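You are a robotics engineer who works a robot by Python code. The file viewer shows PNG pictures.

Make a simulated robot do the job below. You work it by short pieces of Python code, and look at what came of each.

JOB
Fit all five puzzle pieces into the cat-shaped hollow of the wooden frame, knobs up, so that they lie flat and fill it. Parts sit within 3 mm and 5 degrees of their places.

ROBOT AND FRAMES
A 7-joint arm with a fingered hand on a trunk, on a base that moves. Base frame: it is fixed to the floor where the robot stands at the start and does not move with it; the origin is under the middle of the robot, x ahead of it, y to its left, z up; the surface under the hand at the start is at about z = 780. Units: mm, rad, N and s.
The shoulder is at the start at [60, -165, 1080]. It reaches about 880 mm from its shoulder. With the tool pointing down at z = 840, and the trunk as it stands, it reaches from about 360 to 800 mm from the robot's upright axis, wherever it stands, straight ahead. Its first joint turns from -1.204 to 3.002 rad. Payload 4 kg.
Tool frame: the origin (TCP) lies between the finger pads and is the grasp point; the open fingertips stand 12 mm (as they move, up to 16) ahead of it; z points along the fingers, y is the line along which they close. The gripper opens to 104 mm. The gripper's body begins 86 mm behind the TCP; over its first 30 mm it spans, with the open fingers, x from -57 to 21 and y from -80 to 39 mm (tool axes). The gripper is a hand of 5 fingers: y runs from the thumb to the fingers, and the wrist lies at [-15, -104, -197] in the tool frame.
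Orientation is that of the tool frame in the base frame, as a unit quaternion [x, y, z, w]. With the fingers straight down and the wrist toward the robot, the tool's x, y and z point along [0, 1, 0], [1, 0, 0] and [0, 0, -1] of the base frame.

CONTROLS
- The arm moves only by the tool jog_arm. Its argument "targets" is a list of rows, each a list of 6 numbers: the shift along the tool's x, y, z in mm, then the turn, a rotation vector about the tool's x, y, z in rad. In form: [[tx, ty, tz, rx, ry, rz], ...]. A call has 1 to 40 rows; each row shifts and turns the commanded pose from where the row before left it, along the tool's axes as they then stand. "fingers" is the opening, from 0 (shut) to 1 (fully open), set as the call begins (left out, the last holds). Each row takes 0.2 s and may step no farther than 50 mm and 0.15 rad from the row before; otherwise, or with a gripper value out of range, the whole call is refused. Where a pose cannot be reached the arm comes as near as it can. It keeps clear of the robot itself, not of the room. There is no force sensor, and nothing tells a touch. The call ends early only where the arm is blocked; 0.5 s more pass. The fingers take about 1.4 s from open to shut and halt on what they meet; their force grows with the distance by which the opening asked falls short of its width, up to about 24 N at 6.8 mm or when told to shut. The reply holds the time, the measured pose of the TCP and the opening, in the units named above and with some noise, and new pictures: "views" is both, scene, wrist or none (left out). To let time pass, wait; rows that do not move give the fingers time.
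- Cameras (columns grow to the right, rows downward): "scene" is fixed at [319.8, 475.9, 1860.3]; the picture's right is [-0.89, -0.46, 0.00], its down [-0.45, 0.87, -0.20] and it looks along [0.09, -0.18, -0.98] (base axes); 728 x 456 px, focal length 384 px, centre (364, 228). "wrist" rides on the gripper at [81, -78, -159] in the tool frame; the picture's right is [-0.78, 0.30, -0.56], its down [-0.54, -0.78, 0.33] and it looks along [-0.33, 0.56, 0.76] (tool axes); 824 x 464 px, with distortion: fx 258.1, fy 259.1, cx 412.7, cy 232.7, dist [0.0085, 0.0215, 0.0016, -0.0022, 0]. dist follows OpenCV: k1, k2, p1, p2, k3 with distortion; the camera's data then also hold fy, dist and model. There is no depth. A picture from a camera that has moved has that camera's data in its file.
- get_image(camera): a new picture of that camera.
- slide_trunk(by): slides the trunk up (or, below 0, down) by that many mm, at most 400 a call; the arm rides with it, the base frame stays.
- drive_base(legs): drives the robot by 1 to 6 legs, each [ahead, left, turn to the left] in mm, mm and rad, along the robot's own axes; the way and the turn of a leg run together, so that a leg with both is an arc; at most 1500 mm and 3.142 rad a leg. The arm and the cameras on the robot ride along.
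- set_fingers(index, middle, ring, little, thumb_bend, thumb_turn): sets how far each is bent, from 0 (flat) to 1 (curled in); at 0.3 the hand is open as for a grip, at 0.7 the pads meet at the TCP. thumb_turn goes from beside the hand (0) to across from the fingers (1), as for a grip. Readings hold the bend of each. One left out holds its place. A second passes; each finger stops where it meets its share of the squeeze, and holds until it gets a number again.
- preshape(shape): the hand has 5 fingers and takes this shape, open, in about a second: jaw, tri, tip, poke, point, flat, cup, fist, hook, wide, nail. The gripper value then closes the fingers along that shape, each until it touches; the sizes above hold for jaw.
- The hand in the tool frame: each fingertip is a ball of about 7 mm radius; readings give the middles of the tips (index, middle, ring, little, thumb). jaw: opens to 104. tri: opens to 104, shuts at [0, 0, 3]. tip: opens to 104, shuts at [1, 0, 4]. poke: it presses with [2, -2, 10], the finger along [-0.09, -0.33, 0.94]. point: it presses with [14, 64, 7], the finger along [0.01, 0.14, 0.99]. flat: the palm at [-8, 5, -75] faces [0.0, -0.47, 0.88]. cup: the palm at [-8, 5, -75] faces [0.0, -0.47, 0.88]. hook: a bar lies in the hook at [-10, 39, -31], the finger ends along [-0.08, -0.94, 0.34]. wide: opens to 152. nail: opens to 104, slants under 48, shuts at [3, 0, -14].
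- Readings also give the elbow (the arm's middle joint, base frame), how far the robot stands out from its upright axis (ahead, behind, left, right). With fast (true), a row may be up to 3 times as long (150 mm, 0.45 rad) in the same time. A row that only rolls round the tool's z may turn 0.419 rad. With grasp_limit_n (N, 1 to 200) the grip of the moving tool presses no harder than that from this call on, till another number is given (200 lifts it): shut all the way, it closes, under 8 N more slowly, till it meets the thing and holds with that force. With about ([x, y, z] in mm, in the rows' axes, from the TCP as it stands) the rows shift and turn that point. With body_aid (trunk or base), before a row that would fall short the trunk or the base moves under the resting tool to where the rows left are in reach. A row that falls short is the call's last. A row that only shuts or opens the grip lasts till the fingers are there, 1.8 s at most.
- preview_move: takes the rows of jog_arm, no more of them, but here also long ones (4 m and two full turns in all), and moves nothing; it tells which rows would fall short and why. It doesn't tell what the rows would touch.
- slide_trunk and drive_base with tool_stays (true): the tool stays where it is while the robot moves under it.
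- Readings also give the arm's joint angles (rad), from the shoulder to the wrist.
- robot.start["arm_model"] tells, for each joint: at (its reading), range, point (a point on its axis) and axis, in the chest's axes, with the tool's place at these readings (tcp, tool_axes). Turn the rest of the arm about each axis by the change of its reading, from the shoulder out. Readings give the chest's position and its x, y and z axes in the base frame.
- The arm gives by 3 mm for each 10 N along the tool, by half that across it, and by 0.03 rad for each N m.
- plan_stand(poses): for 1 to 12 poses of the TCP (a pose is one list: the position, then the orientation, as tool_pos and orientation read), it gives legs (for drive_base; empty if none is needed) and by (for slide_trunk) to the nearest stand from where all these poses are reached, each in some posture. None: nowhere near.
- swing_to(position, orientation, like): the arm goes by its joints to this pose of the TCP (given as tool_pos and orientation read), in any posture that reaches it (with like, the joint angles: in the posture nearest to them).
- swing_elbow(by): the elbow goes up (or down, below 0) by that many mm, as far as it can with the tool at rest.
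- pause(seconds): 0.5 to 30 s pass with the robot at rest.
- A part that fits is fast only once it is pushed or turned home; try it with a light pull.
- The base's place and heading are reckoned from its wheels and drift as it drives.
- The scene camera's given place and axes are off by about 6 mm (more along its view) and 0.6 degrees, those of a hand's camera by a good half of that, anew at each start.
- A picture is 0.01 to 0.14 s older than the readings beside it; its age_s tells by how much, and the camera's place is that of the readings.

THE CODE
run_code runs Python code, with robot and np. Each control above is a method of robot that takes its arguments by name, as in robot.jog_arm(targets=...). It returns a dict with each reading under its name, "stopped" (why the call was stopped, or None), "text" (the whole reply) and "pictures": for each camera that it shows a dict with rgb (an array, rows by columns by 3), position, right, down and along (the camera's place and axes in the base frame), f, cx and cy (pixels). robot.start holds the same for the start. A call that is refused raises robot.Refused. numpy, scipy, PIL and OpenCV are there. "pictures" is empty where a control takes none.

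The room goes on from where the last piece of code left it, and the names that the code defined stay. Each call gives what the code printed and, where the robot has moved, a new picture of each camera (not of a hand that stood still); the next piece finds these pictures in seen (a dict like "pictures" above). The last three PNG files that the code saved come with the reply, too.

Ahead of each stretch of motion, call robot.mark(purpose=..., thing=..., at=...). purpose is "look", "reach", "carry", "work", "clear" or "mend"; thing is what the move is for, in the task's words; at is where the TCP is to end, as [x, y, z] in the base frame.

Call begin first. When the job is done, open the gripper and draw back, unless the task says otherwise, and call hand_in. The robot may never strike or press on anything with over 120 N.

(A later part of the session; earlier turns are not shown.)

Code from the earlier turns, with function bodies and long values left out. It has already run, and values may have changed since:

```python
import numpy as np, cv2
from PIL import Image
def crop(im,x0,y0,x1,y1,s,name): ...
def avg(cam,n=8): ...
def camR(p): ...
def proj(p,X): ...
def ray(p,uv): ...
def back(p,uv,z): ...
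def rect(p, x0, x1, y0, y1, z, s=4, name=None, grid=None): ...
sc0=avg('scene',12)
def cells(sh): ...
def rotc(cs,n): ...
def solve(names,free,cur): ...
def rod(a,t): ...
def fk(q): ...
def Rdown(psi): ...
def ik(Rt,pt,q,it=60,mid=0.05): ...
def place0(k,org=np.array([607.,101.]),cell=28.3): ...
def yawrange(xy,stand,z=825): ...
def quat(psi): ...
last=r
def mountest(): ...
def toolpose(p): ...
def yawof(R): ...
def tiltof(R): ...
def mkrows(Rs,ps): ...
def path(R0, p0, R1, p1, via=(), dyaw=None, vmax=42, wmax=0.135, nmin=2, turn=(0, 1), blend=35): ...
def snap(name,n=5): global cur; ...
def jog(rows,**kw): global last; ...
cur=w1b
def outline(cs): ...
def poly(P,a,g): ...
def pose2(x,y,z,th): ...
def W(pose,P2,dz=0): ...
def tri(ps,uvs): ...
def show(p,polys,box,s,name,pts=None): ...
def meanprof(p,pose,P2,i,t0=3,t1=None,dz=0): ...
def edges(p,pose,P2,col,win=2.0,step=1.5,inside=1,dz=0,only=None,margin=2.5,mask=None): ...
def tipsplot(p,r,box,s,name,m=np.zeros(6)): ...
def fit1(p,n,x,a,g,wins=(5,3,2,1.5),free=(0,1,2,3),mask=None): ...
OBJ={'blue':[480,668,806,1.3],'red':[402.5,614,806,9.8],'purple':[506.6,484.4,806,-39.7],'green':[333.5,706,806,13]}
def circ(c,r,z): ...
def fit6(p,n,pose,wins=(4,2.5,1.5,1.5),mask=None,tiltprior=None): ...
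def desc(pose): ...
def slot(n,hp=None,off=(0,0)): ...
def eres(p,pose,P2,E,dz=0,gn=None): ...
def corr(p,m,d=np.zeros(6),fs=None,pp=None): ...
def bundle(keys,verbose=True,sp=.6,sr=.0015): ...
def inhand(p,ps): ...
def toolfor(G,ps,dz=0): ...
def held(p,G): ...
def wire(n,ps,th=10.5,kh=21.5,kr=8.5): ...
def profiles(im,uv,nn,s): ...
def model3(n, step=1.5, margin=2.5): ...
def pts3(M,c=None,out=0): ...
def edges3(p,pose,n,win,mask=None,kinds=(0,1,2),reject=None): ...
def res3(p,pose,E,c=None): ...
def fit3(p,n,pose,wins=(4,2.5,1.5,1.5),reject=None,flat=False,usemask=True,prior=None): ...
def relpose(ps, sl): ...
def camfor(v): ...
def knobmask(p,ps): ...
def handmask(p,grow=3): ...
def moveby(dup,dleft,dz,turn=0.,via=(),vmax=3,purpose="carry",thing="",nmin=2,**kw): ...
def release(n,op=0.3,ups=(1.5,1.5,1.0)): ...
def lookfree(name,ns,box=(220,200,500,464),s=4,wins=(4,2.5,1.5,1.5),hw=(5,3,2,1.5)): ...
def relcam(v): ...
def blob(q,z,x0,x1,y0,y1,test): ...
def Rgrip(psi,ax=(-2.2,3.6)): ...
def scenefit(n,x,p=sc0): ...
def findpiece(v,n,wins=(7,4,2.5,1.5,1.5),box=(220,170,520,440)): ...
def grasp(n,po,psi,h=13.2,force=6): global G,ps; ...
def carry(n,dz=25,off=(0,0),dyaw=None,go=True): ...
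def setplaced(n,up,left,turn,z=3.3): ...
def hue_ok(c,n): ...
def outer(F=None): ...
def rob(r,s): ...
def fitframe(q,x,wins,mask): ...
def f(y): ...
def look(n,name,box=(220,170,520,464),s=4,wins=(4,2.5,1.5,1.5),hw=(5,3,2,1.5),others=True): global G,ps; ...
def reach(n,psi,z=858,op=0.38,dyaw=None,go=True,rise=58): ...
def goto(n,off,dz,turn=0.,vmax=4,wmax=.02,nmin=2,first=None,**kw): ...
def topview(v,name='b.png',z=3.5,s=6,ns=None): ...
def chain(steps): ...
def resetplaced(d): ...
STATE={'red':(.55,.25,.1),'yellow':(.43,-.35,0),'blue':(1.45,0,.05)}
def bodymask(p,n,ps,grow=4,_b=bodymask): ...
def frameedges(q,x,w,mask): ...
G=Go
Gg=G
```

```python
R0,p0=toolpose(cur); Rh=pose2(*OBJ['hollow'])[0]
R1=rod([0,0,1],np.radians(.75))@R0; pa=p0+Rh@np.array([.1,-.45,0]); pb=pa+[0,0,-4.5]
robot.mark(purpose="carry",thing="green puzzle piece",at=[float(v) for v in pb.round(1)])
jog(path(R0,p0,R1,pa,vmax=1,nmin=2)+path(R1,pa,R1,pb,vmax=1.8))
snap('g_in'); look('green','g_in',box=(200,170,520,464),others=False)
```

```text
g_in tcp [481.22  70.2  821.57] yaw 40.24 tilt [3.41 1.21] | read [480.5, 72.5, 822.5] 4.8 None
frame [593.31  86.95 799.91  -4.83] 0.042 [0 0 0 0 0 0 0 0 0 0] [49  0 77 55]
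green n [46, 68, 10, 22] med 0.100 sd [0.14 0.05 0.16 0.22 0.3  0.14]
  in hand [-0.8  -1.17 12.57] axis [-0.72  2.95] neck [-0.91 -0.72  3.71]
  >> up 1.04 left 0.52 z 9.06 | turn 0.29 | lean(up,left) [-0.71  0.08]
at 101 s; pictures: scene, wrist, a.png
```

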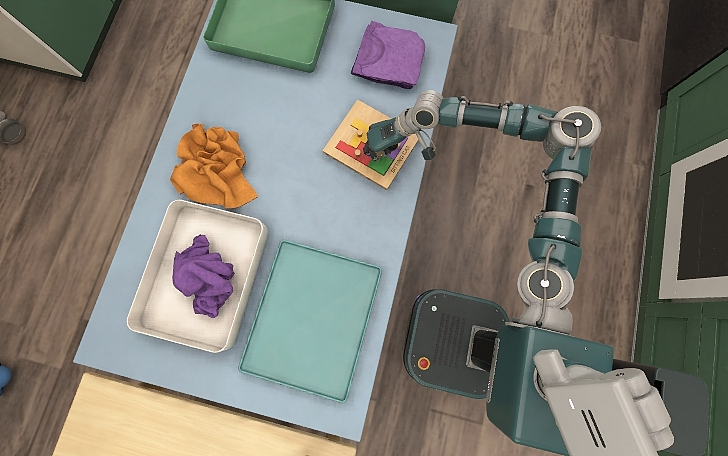

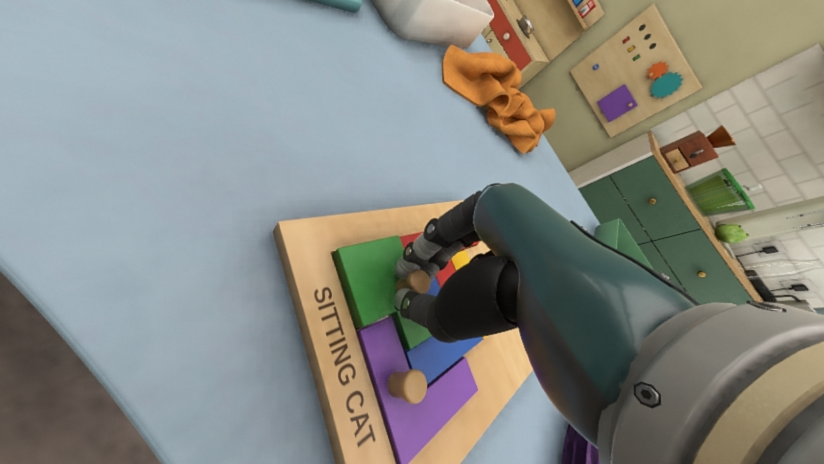

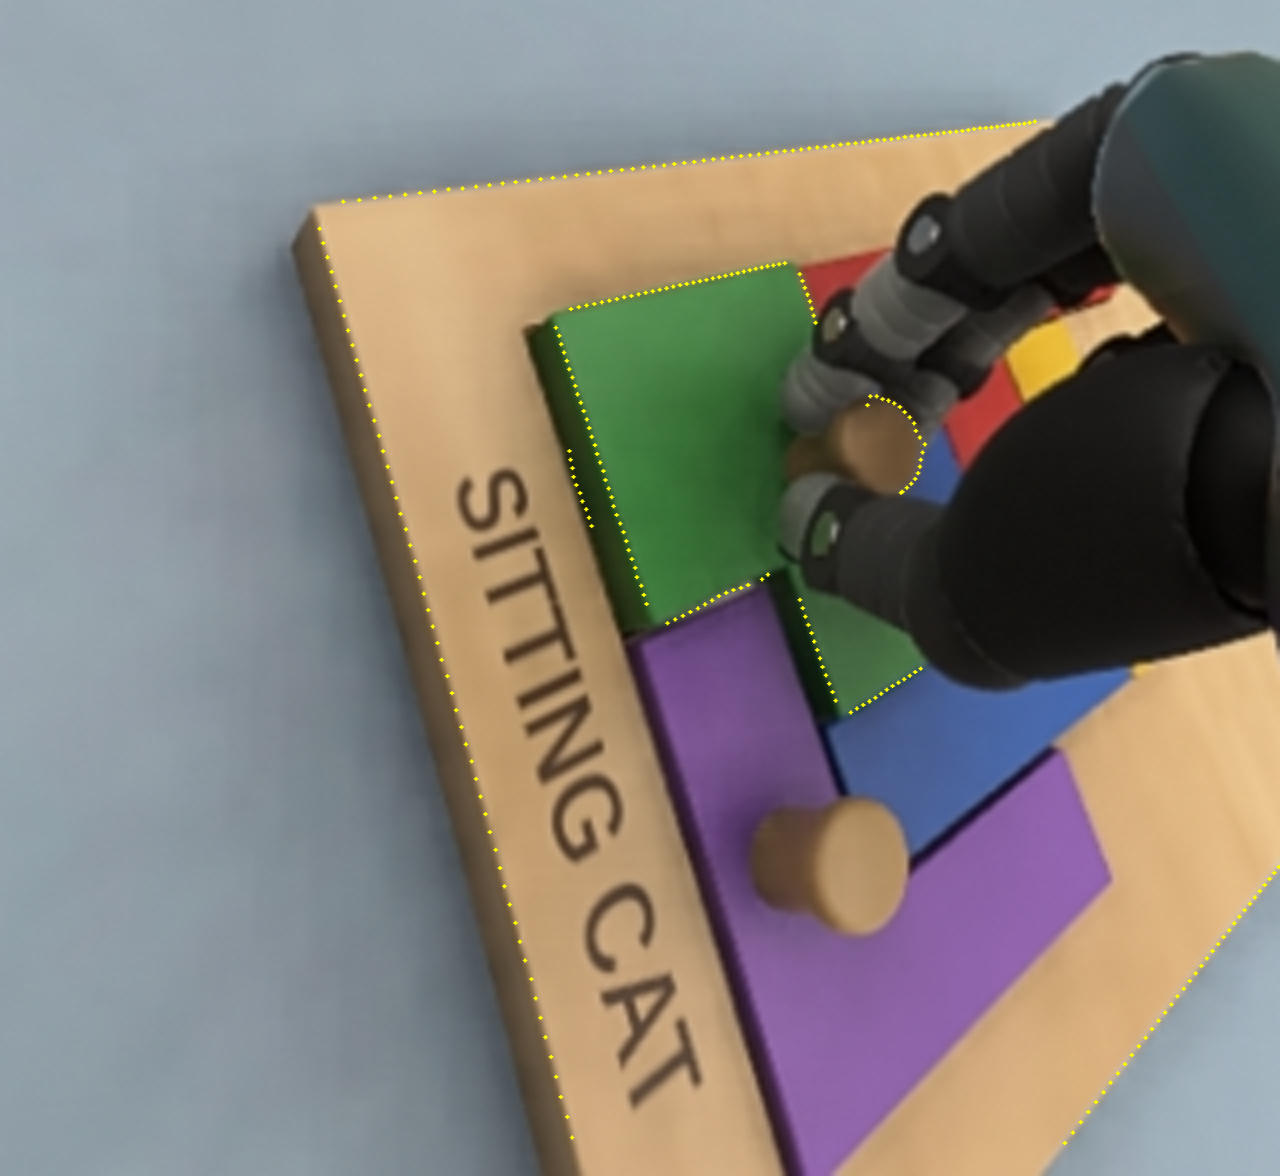

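```python
moveby(-0.7,-0.45,-6.0,turn=-0.2,via=[(-.6,-.4,-2.5)],thing="green puzzle piece",vmax=2)
Gg=G
snap('g_seat'); look('green','g_seat',box=(200,170,520,464),others=False)
print('with the earlier grip:',relpose(held(cur,Gg),slot('green')))
```

```text
g_seat tcp [480.53  69.71 817.98] yaw 40.32 tilt [3.37 1.27] | read [479.2, 70.6, 815.9] 4.9 None
frame [593.32  87.71 801.83  -4.73] 0.036 [0 0 0 0 0 0 0 0 0 0] [45  0 78 55]
green n [47, 69, 0, 22] med 0.133 sd [0.15 0.05 0.17 0.22 0.35 0.14]
  in hand [-0.31 -1.63 11.23] axis [-1.14  3.35] neck [-0.46 -1.19  3.71]
  >> up -0.35 left -0.60 z 4.86 | turn -0.09 | lean(up,left) [-0.08  0.02]
with the earlier grip: up 0.39 left -0.59 z 3.56 | turn 0.28 | lean(up,left) [-0.67  0.03]
at 103 s; pictures: scene, wrist, a.png
```

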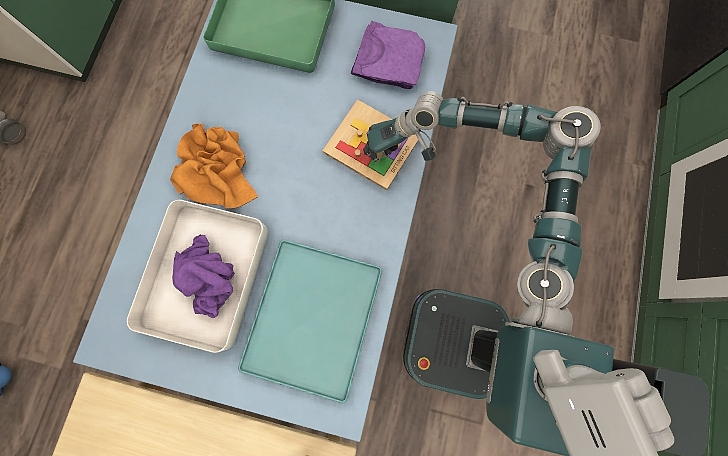

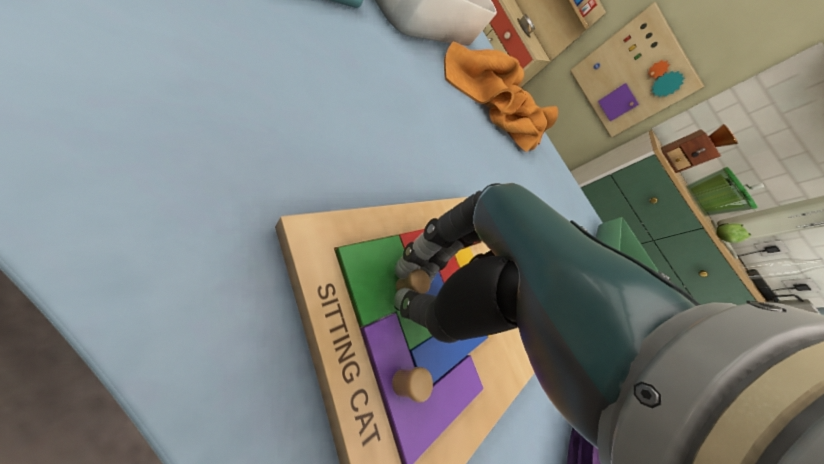

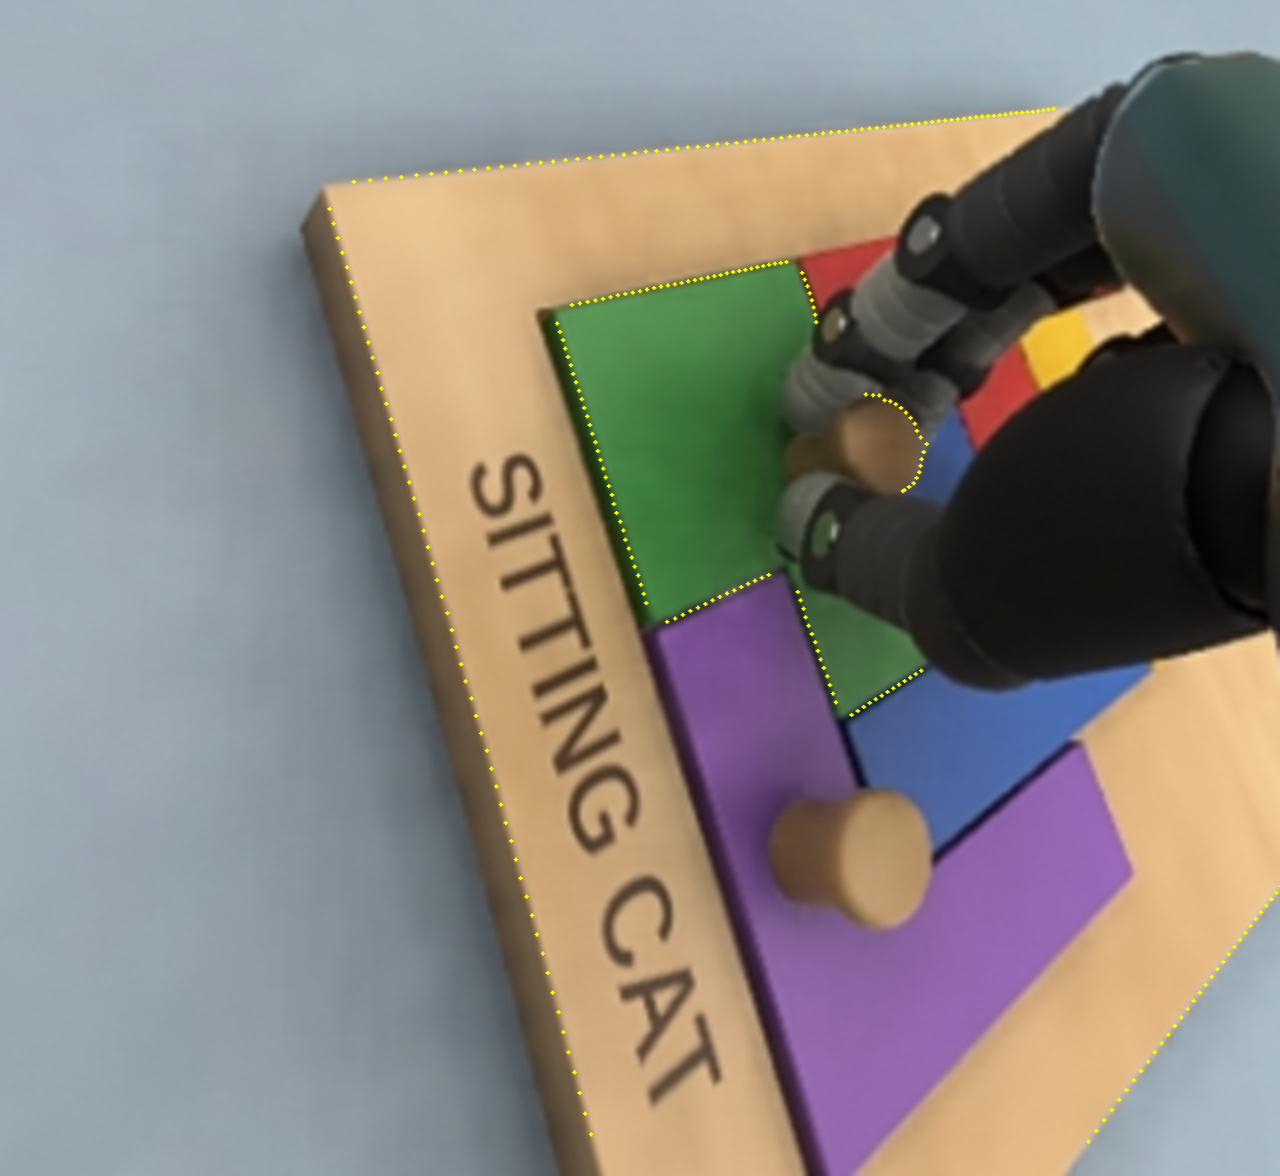

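```python
setplaced('green',.3,-.4,.1,3.5)
release('green',op=0.31,ups=(0.3,1.5,2.0,3.0))
snap('g_rel')
R0,p0=toolpose(cur); p1=np.array([490.,-45.,925.])
rows=path(R0,p0,Rdown(np.radians(30)),p1,via=[p0+[0,0,62]],turn=(.35,1),blend=25,vmax=30)
pv=robot.preview_move(targets=rows)['text']; print(pv[:80])
if pv.startswith('every row'):
    robot.mark(purpose="clear",thing="green puzzle piece",at=[float(v) for v in p1])
    jog(rows,fingers=0.45)
    snap('end',8); print(last['text'])
    look(None,'end',hw=(8,5,3,2,1.5),box=(200,120,480,380),s=4); topview('end')
```

```text
g_rel tcp [480.29  69.5  822.67] yaw 40.28 tilt [3.51 1.29] | read [479.7, 70.1, 823.0] 31.4 None
every row is in reach
fingertips at the last pose, as now bent (base frame): [[5
end tcp [490.09 -44.52 926.12] yaw 30.09 tilt [ 0.06 -0.04] | read [489.3, -44.1, 924.8] 45.3 None
clock: 107.2
tool_pos: [489.3, -44.1, 924.8]
orientation: [0.499, 0.867, 0.0, 0.0]
gripper_width: 45.3
shape: tri
bend: [0.52, 0.52, 0.95, 0.96, 0.53, 1.0]
fingertips: [[8.7, 30.9, 3.6], [-7.5, 31.7, 4.7], [-25.9, -7.9, -54.4], [-36.1, -7.9, -61.8], [-0.3, -30.9, 2.8]]
joint angles: [1.229, 1.649, -1.117, 1.299, 1.955, -1.164, -0.686]
elbow: [90.6, -52.5, 1090.1]
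joints allow a turn about the tool's z of: [2.269, -1.047]
trunk travel left (down, up): [-573.0, 337.0]
robot x, y, heading: [-86.6, 426.8, 0.248]
stands out: [512.0, 240.0, 240.0, 692.0]
chest position: [-83.8, 419.7, 1078.2]
chest axes: [[0.97, 0.2432, -0.0011], [-0.2432, 0.97, 0.0047], [0.0022, -0.0043, 1.0]]
frame [594.1   86.53 802.31  -4.77] 0.039 [0 0 0 0 0 0 0 0 0 0] [53 54 86 75]
   red up 0.99 left 0.25 z 3.50 | turn 0.37 | lean(up,left) [0. 0.] n [87, 83, 0, 22] med 0.230 sd [0.1  0.08 0.01 0.01 0.01 0.12]
   yellow up 0.68 left -0.17 z 3.50 | turn -0.32 | lean(up,left) [ 0. -0.] n [33, 72, 0, 19] med 0.190 sd [0.1  0.09 0.01 0.01 0.01 0.16]
   blue up 1.22 left 0.21 z 3.50 | turn 0.08 | lean(up,left) [-0. -0.] n [29, 76, 0, 21] med 0.084 sd [0.06 0.08 0.01 0.01 0.01 0.12]
   purple up 0.33 left -0.24 z 3.50 | turn -0.18 | lean(up,left) [ 0. -0.] n [52, 135, 0, 24] med 0.138 sd [0.04 0.06 0.01 0.01 0.01 0.09]
   green up 0.67 left -0.77 z 3.50 | turn -0.16 | lean(up,left) [-0.  0.] n [63, 70, 0, 22] med 0.142 sd [0.05 0.07 0.01 0.01 0.01 0.11]
at 107 s; pictures: scene, wrist, a.png, b.png
```

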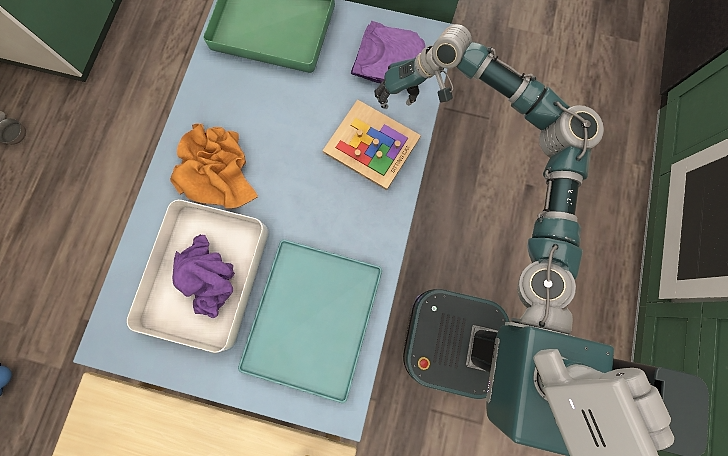

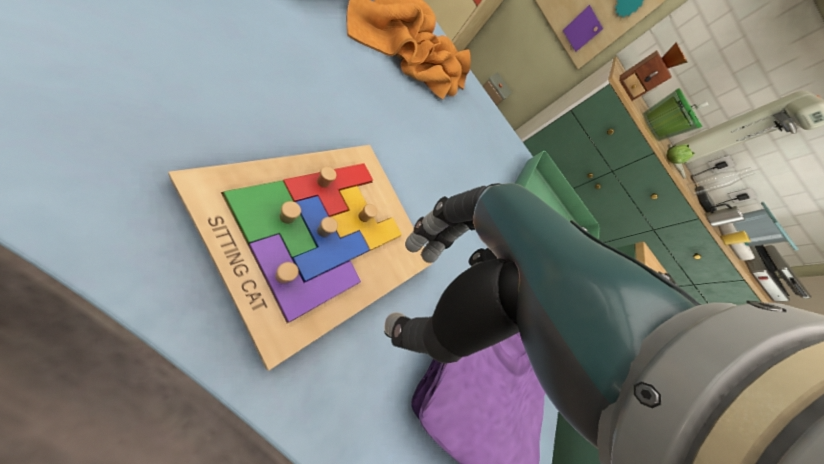

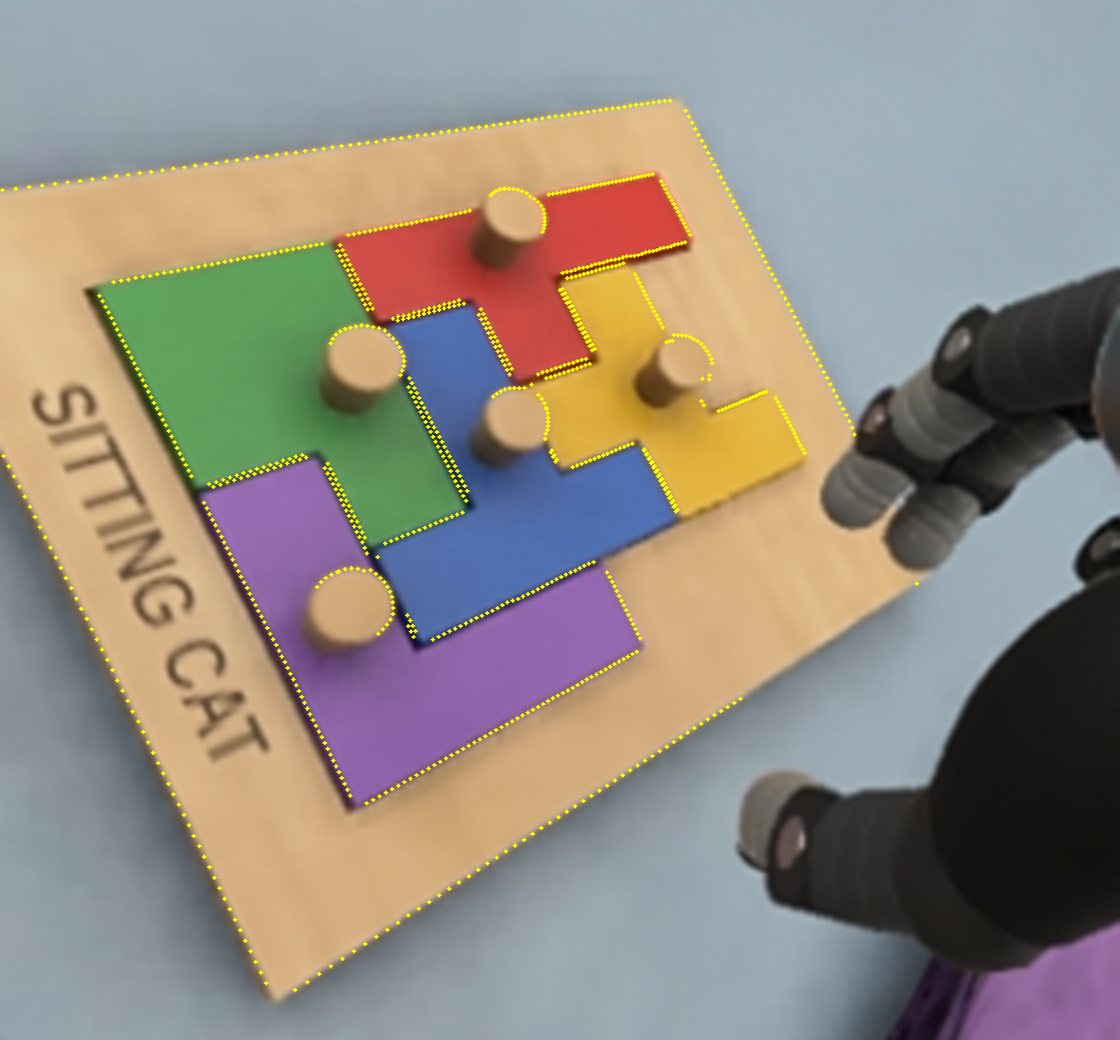

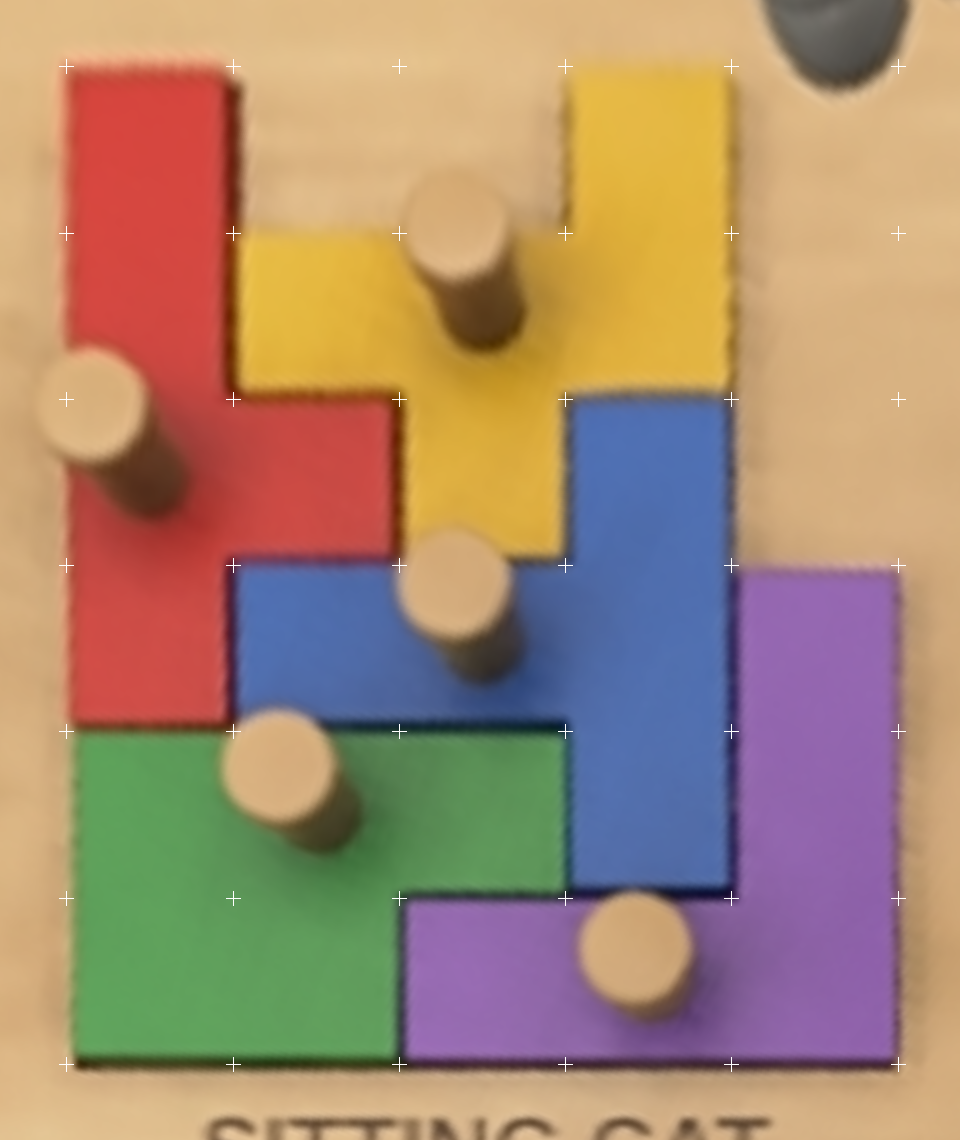

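```python
se=avg('scene',8)
a=sc0['rgb'].astype(float); b=se['rgb'].astype(float); b*=a[:,:230].mean((0,1))/b[:,:230].mean((0,1))
d=np.clip(np.abs(a-b)*3,0,255).astype(np.uint8)
Image.fromarray(cv2.resize(np.hstack([se['rgb'][:,60:480],d[:,60:480]]),None,fx=1.8,fy=1.8,interpolation=cv2.INTER_CUBIC)).save('a.png')
crop(cur['rgb'],200,145,420,335,6,'b.png')
```

```text
at 107 s; pictures: a.png, b.png
```

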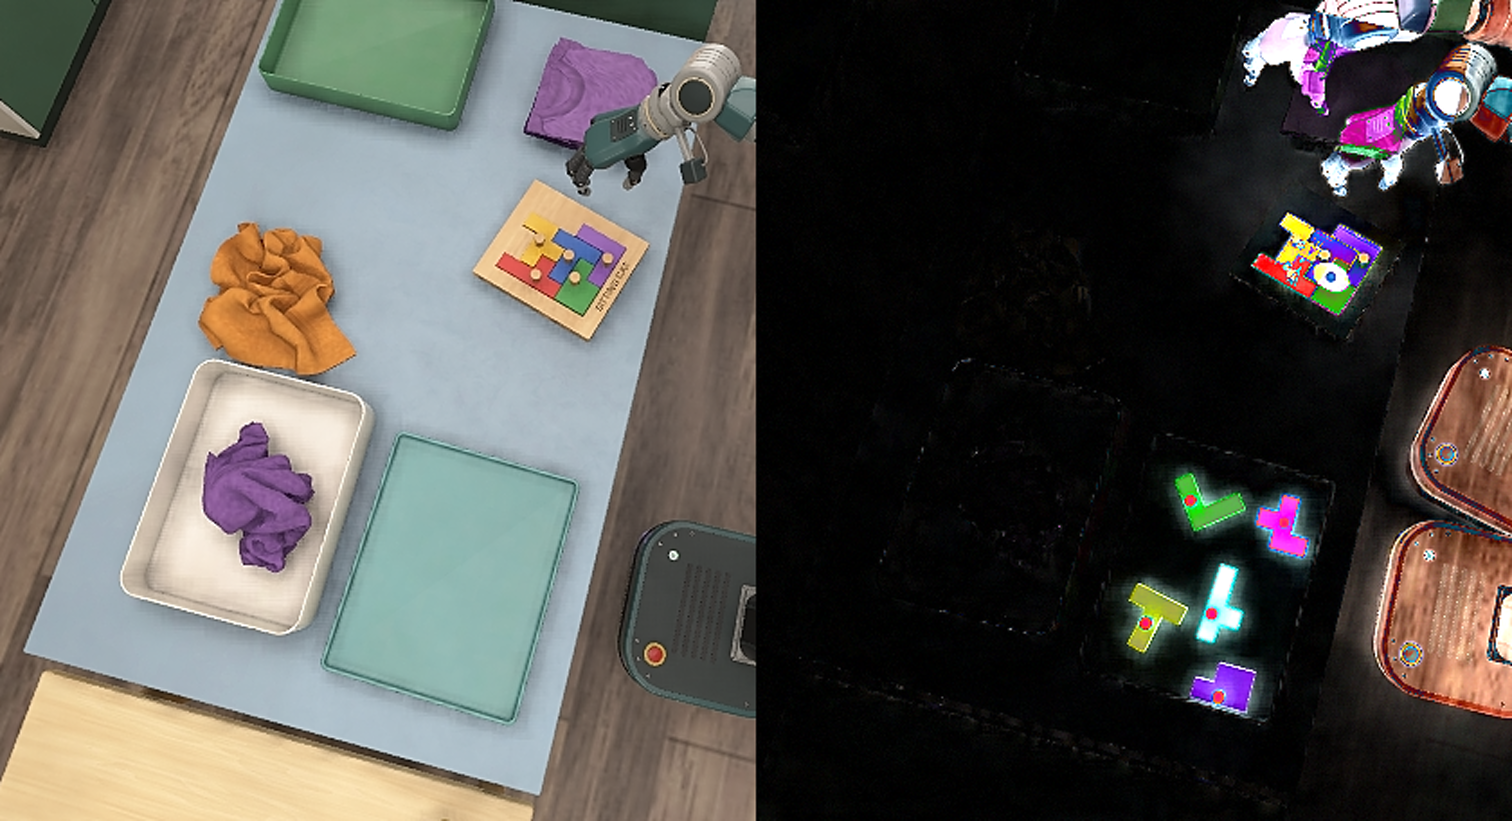

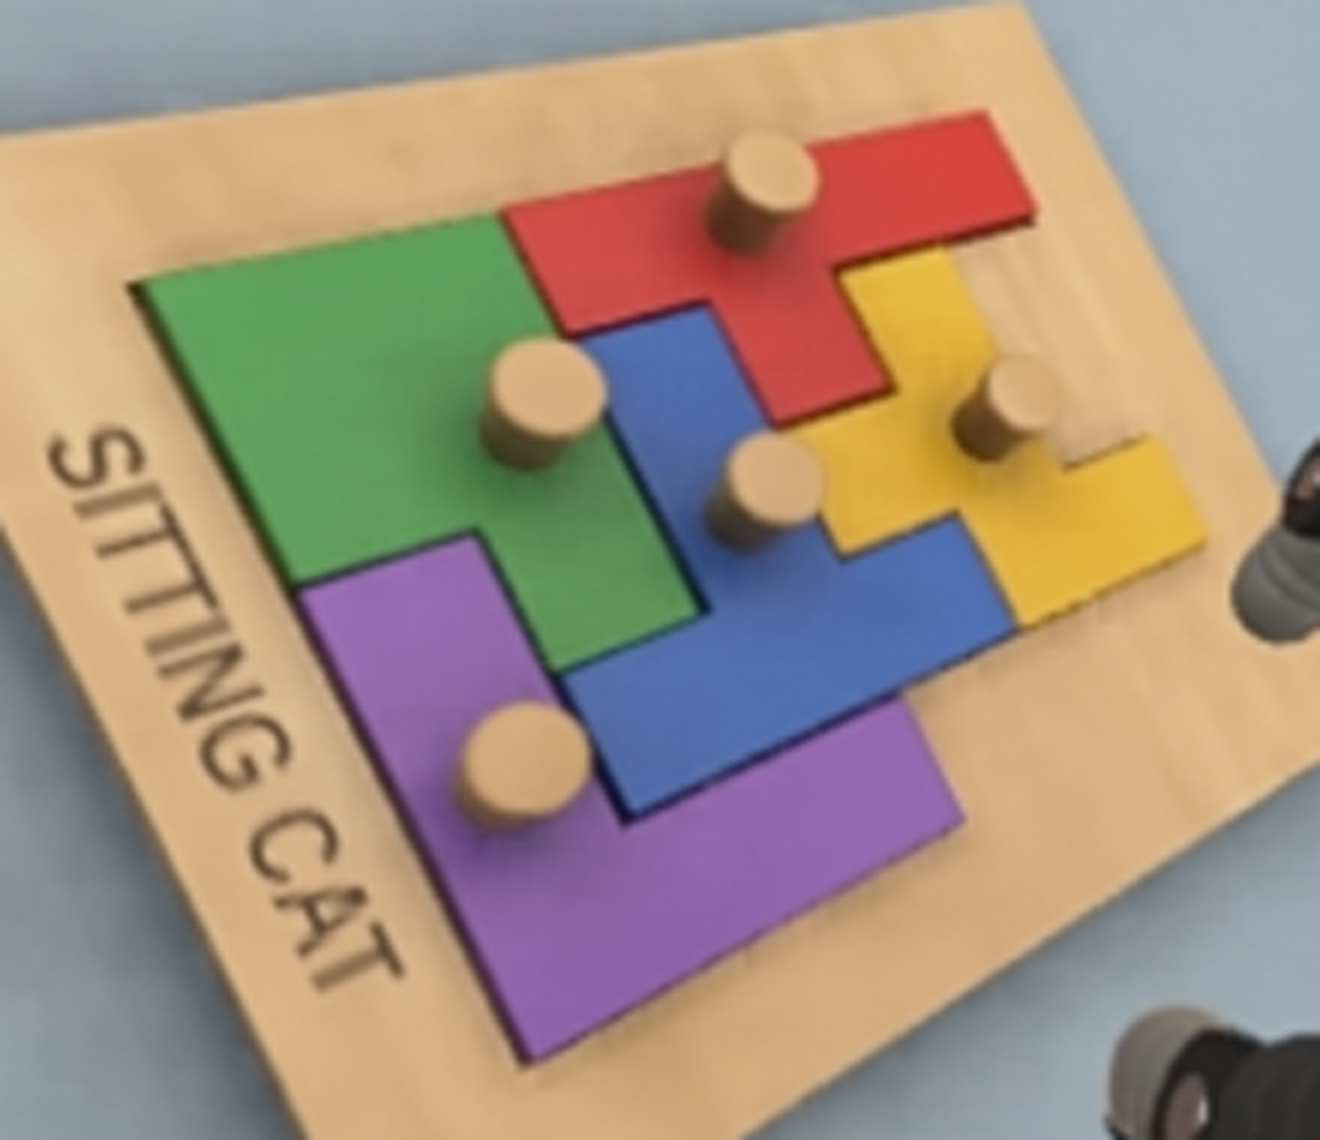

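Request:
hand_in()

```text
Handed in.
```

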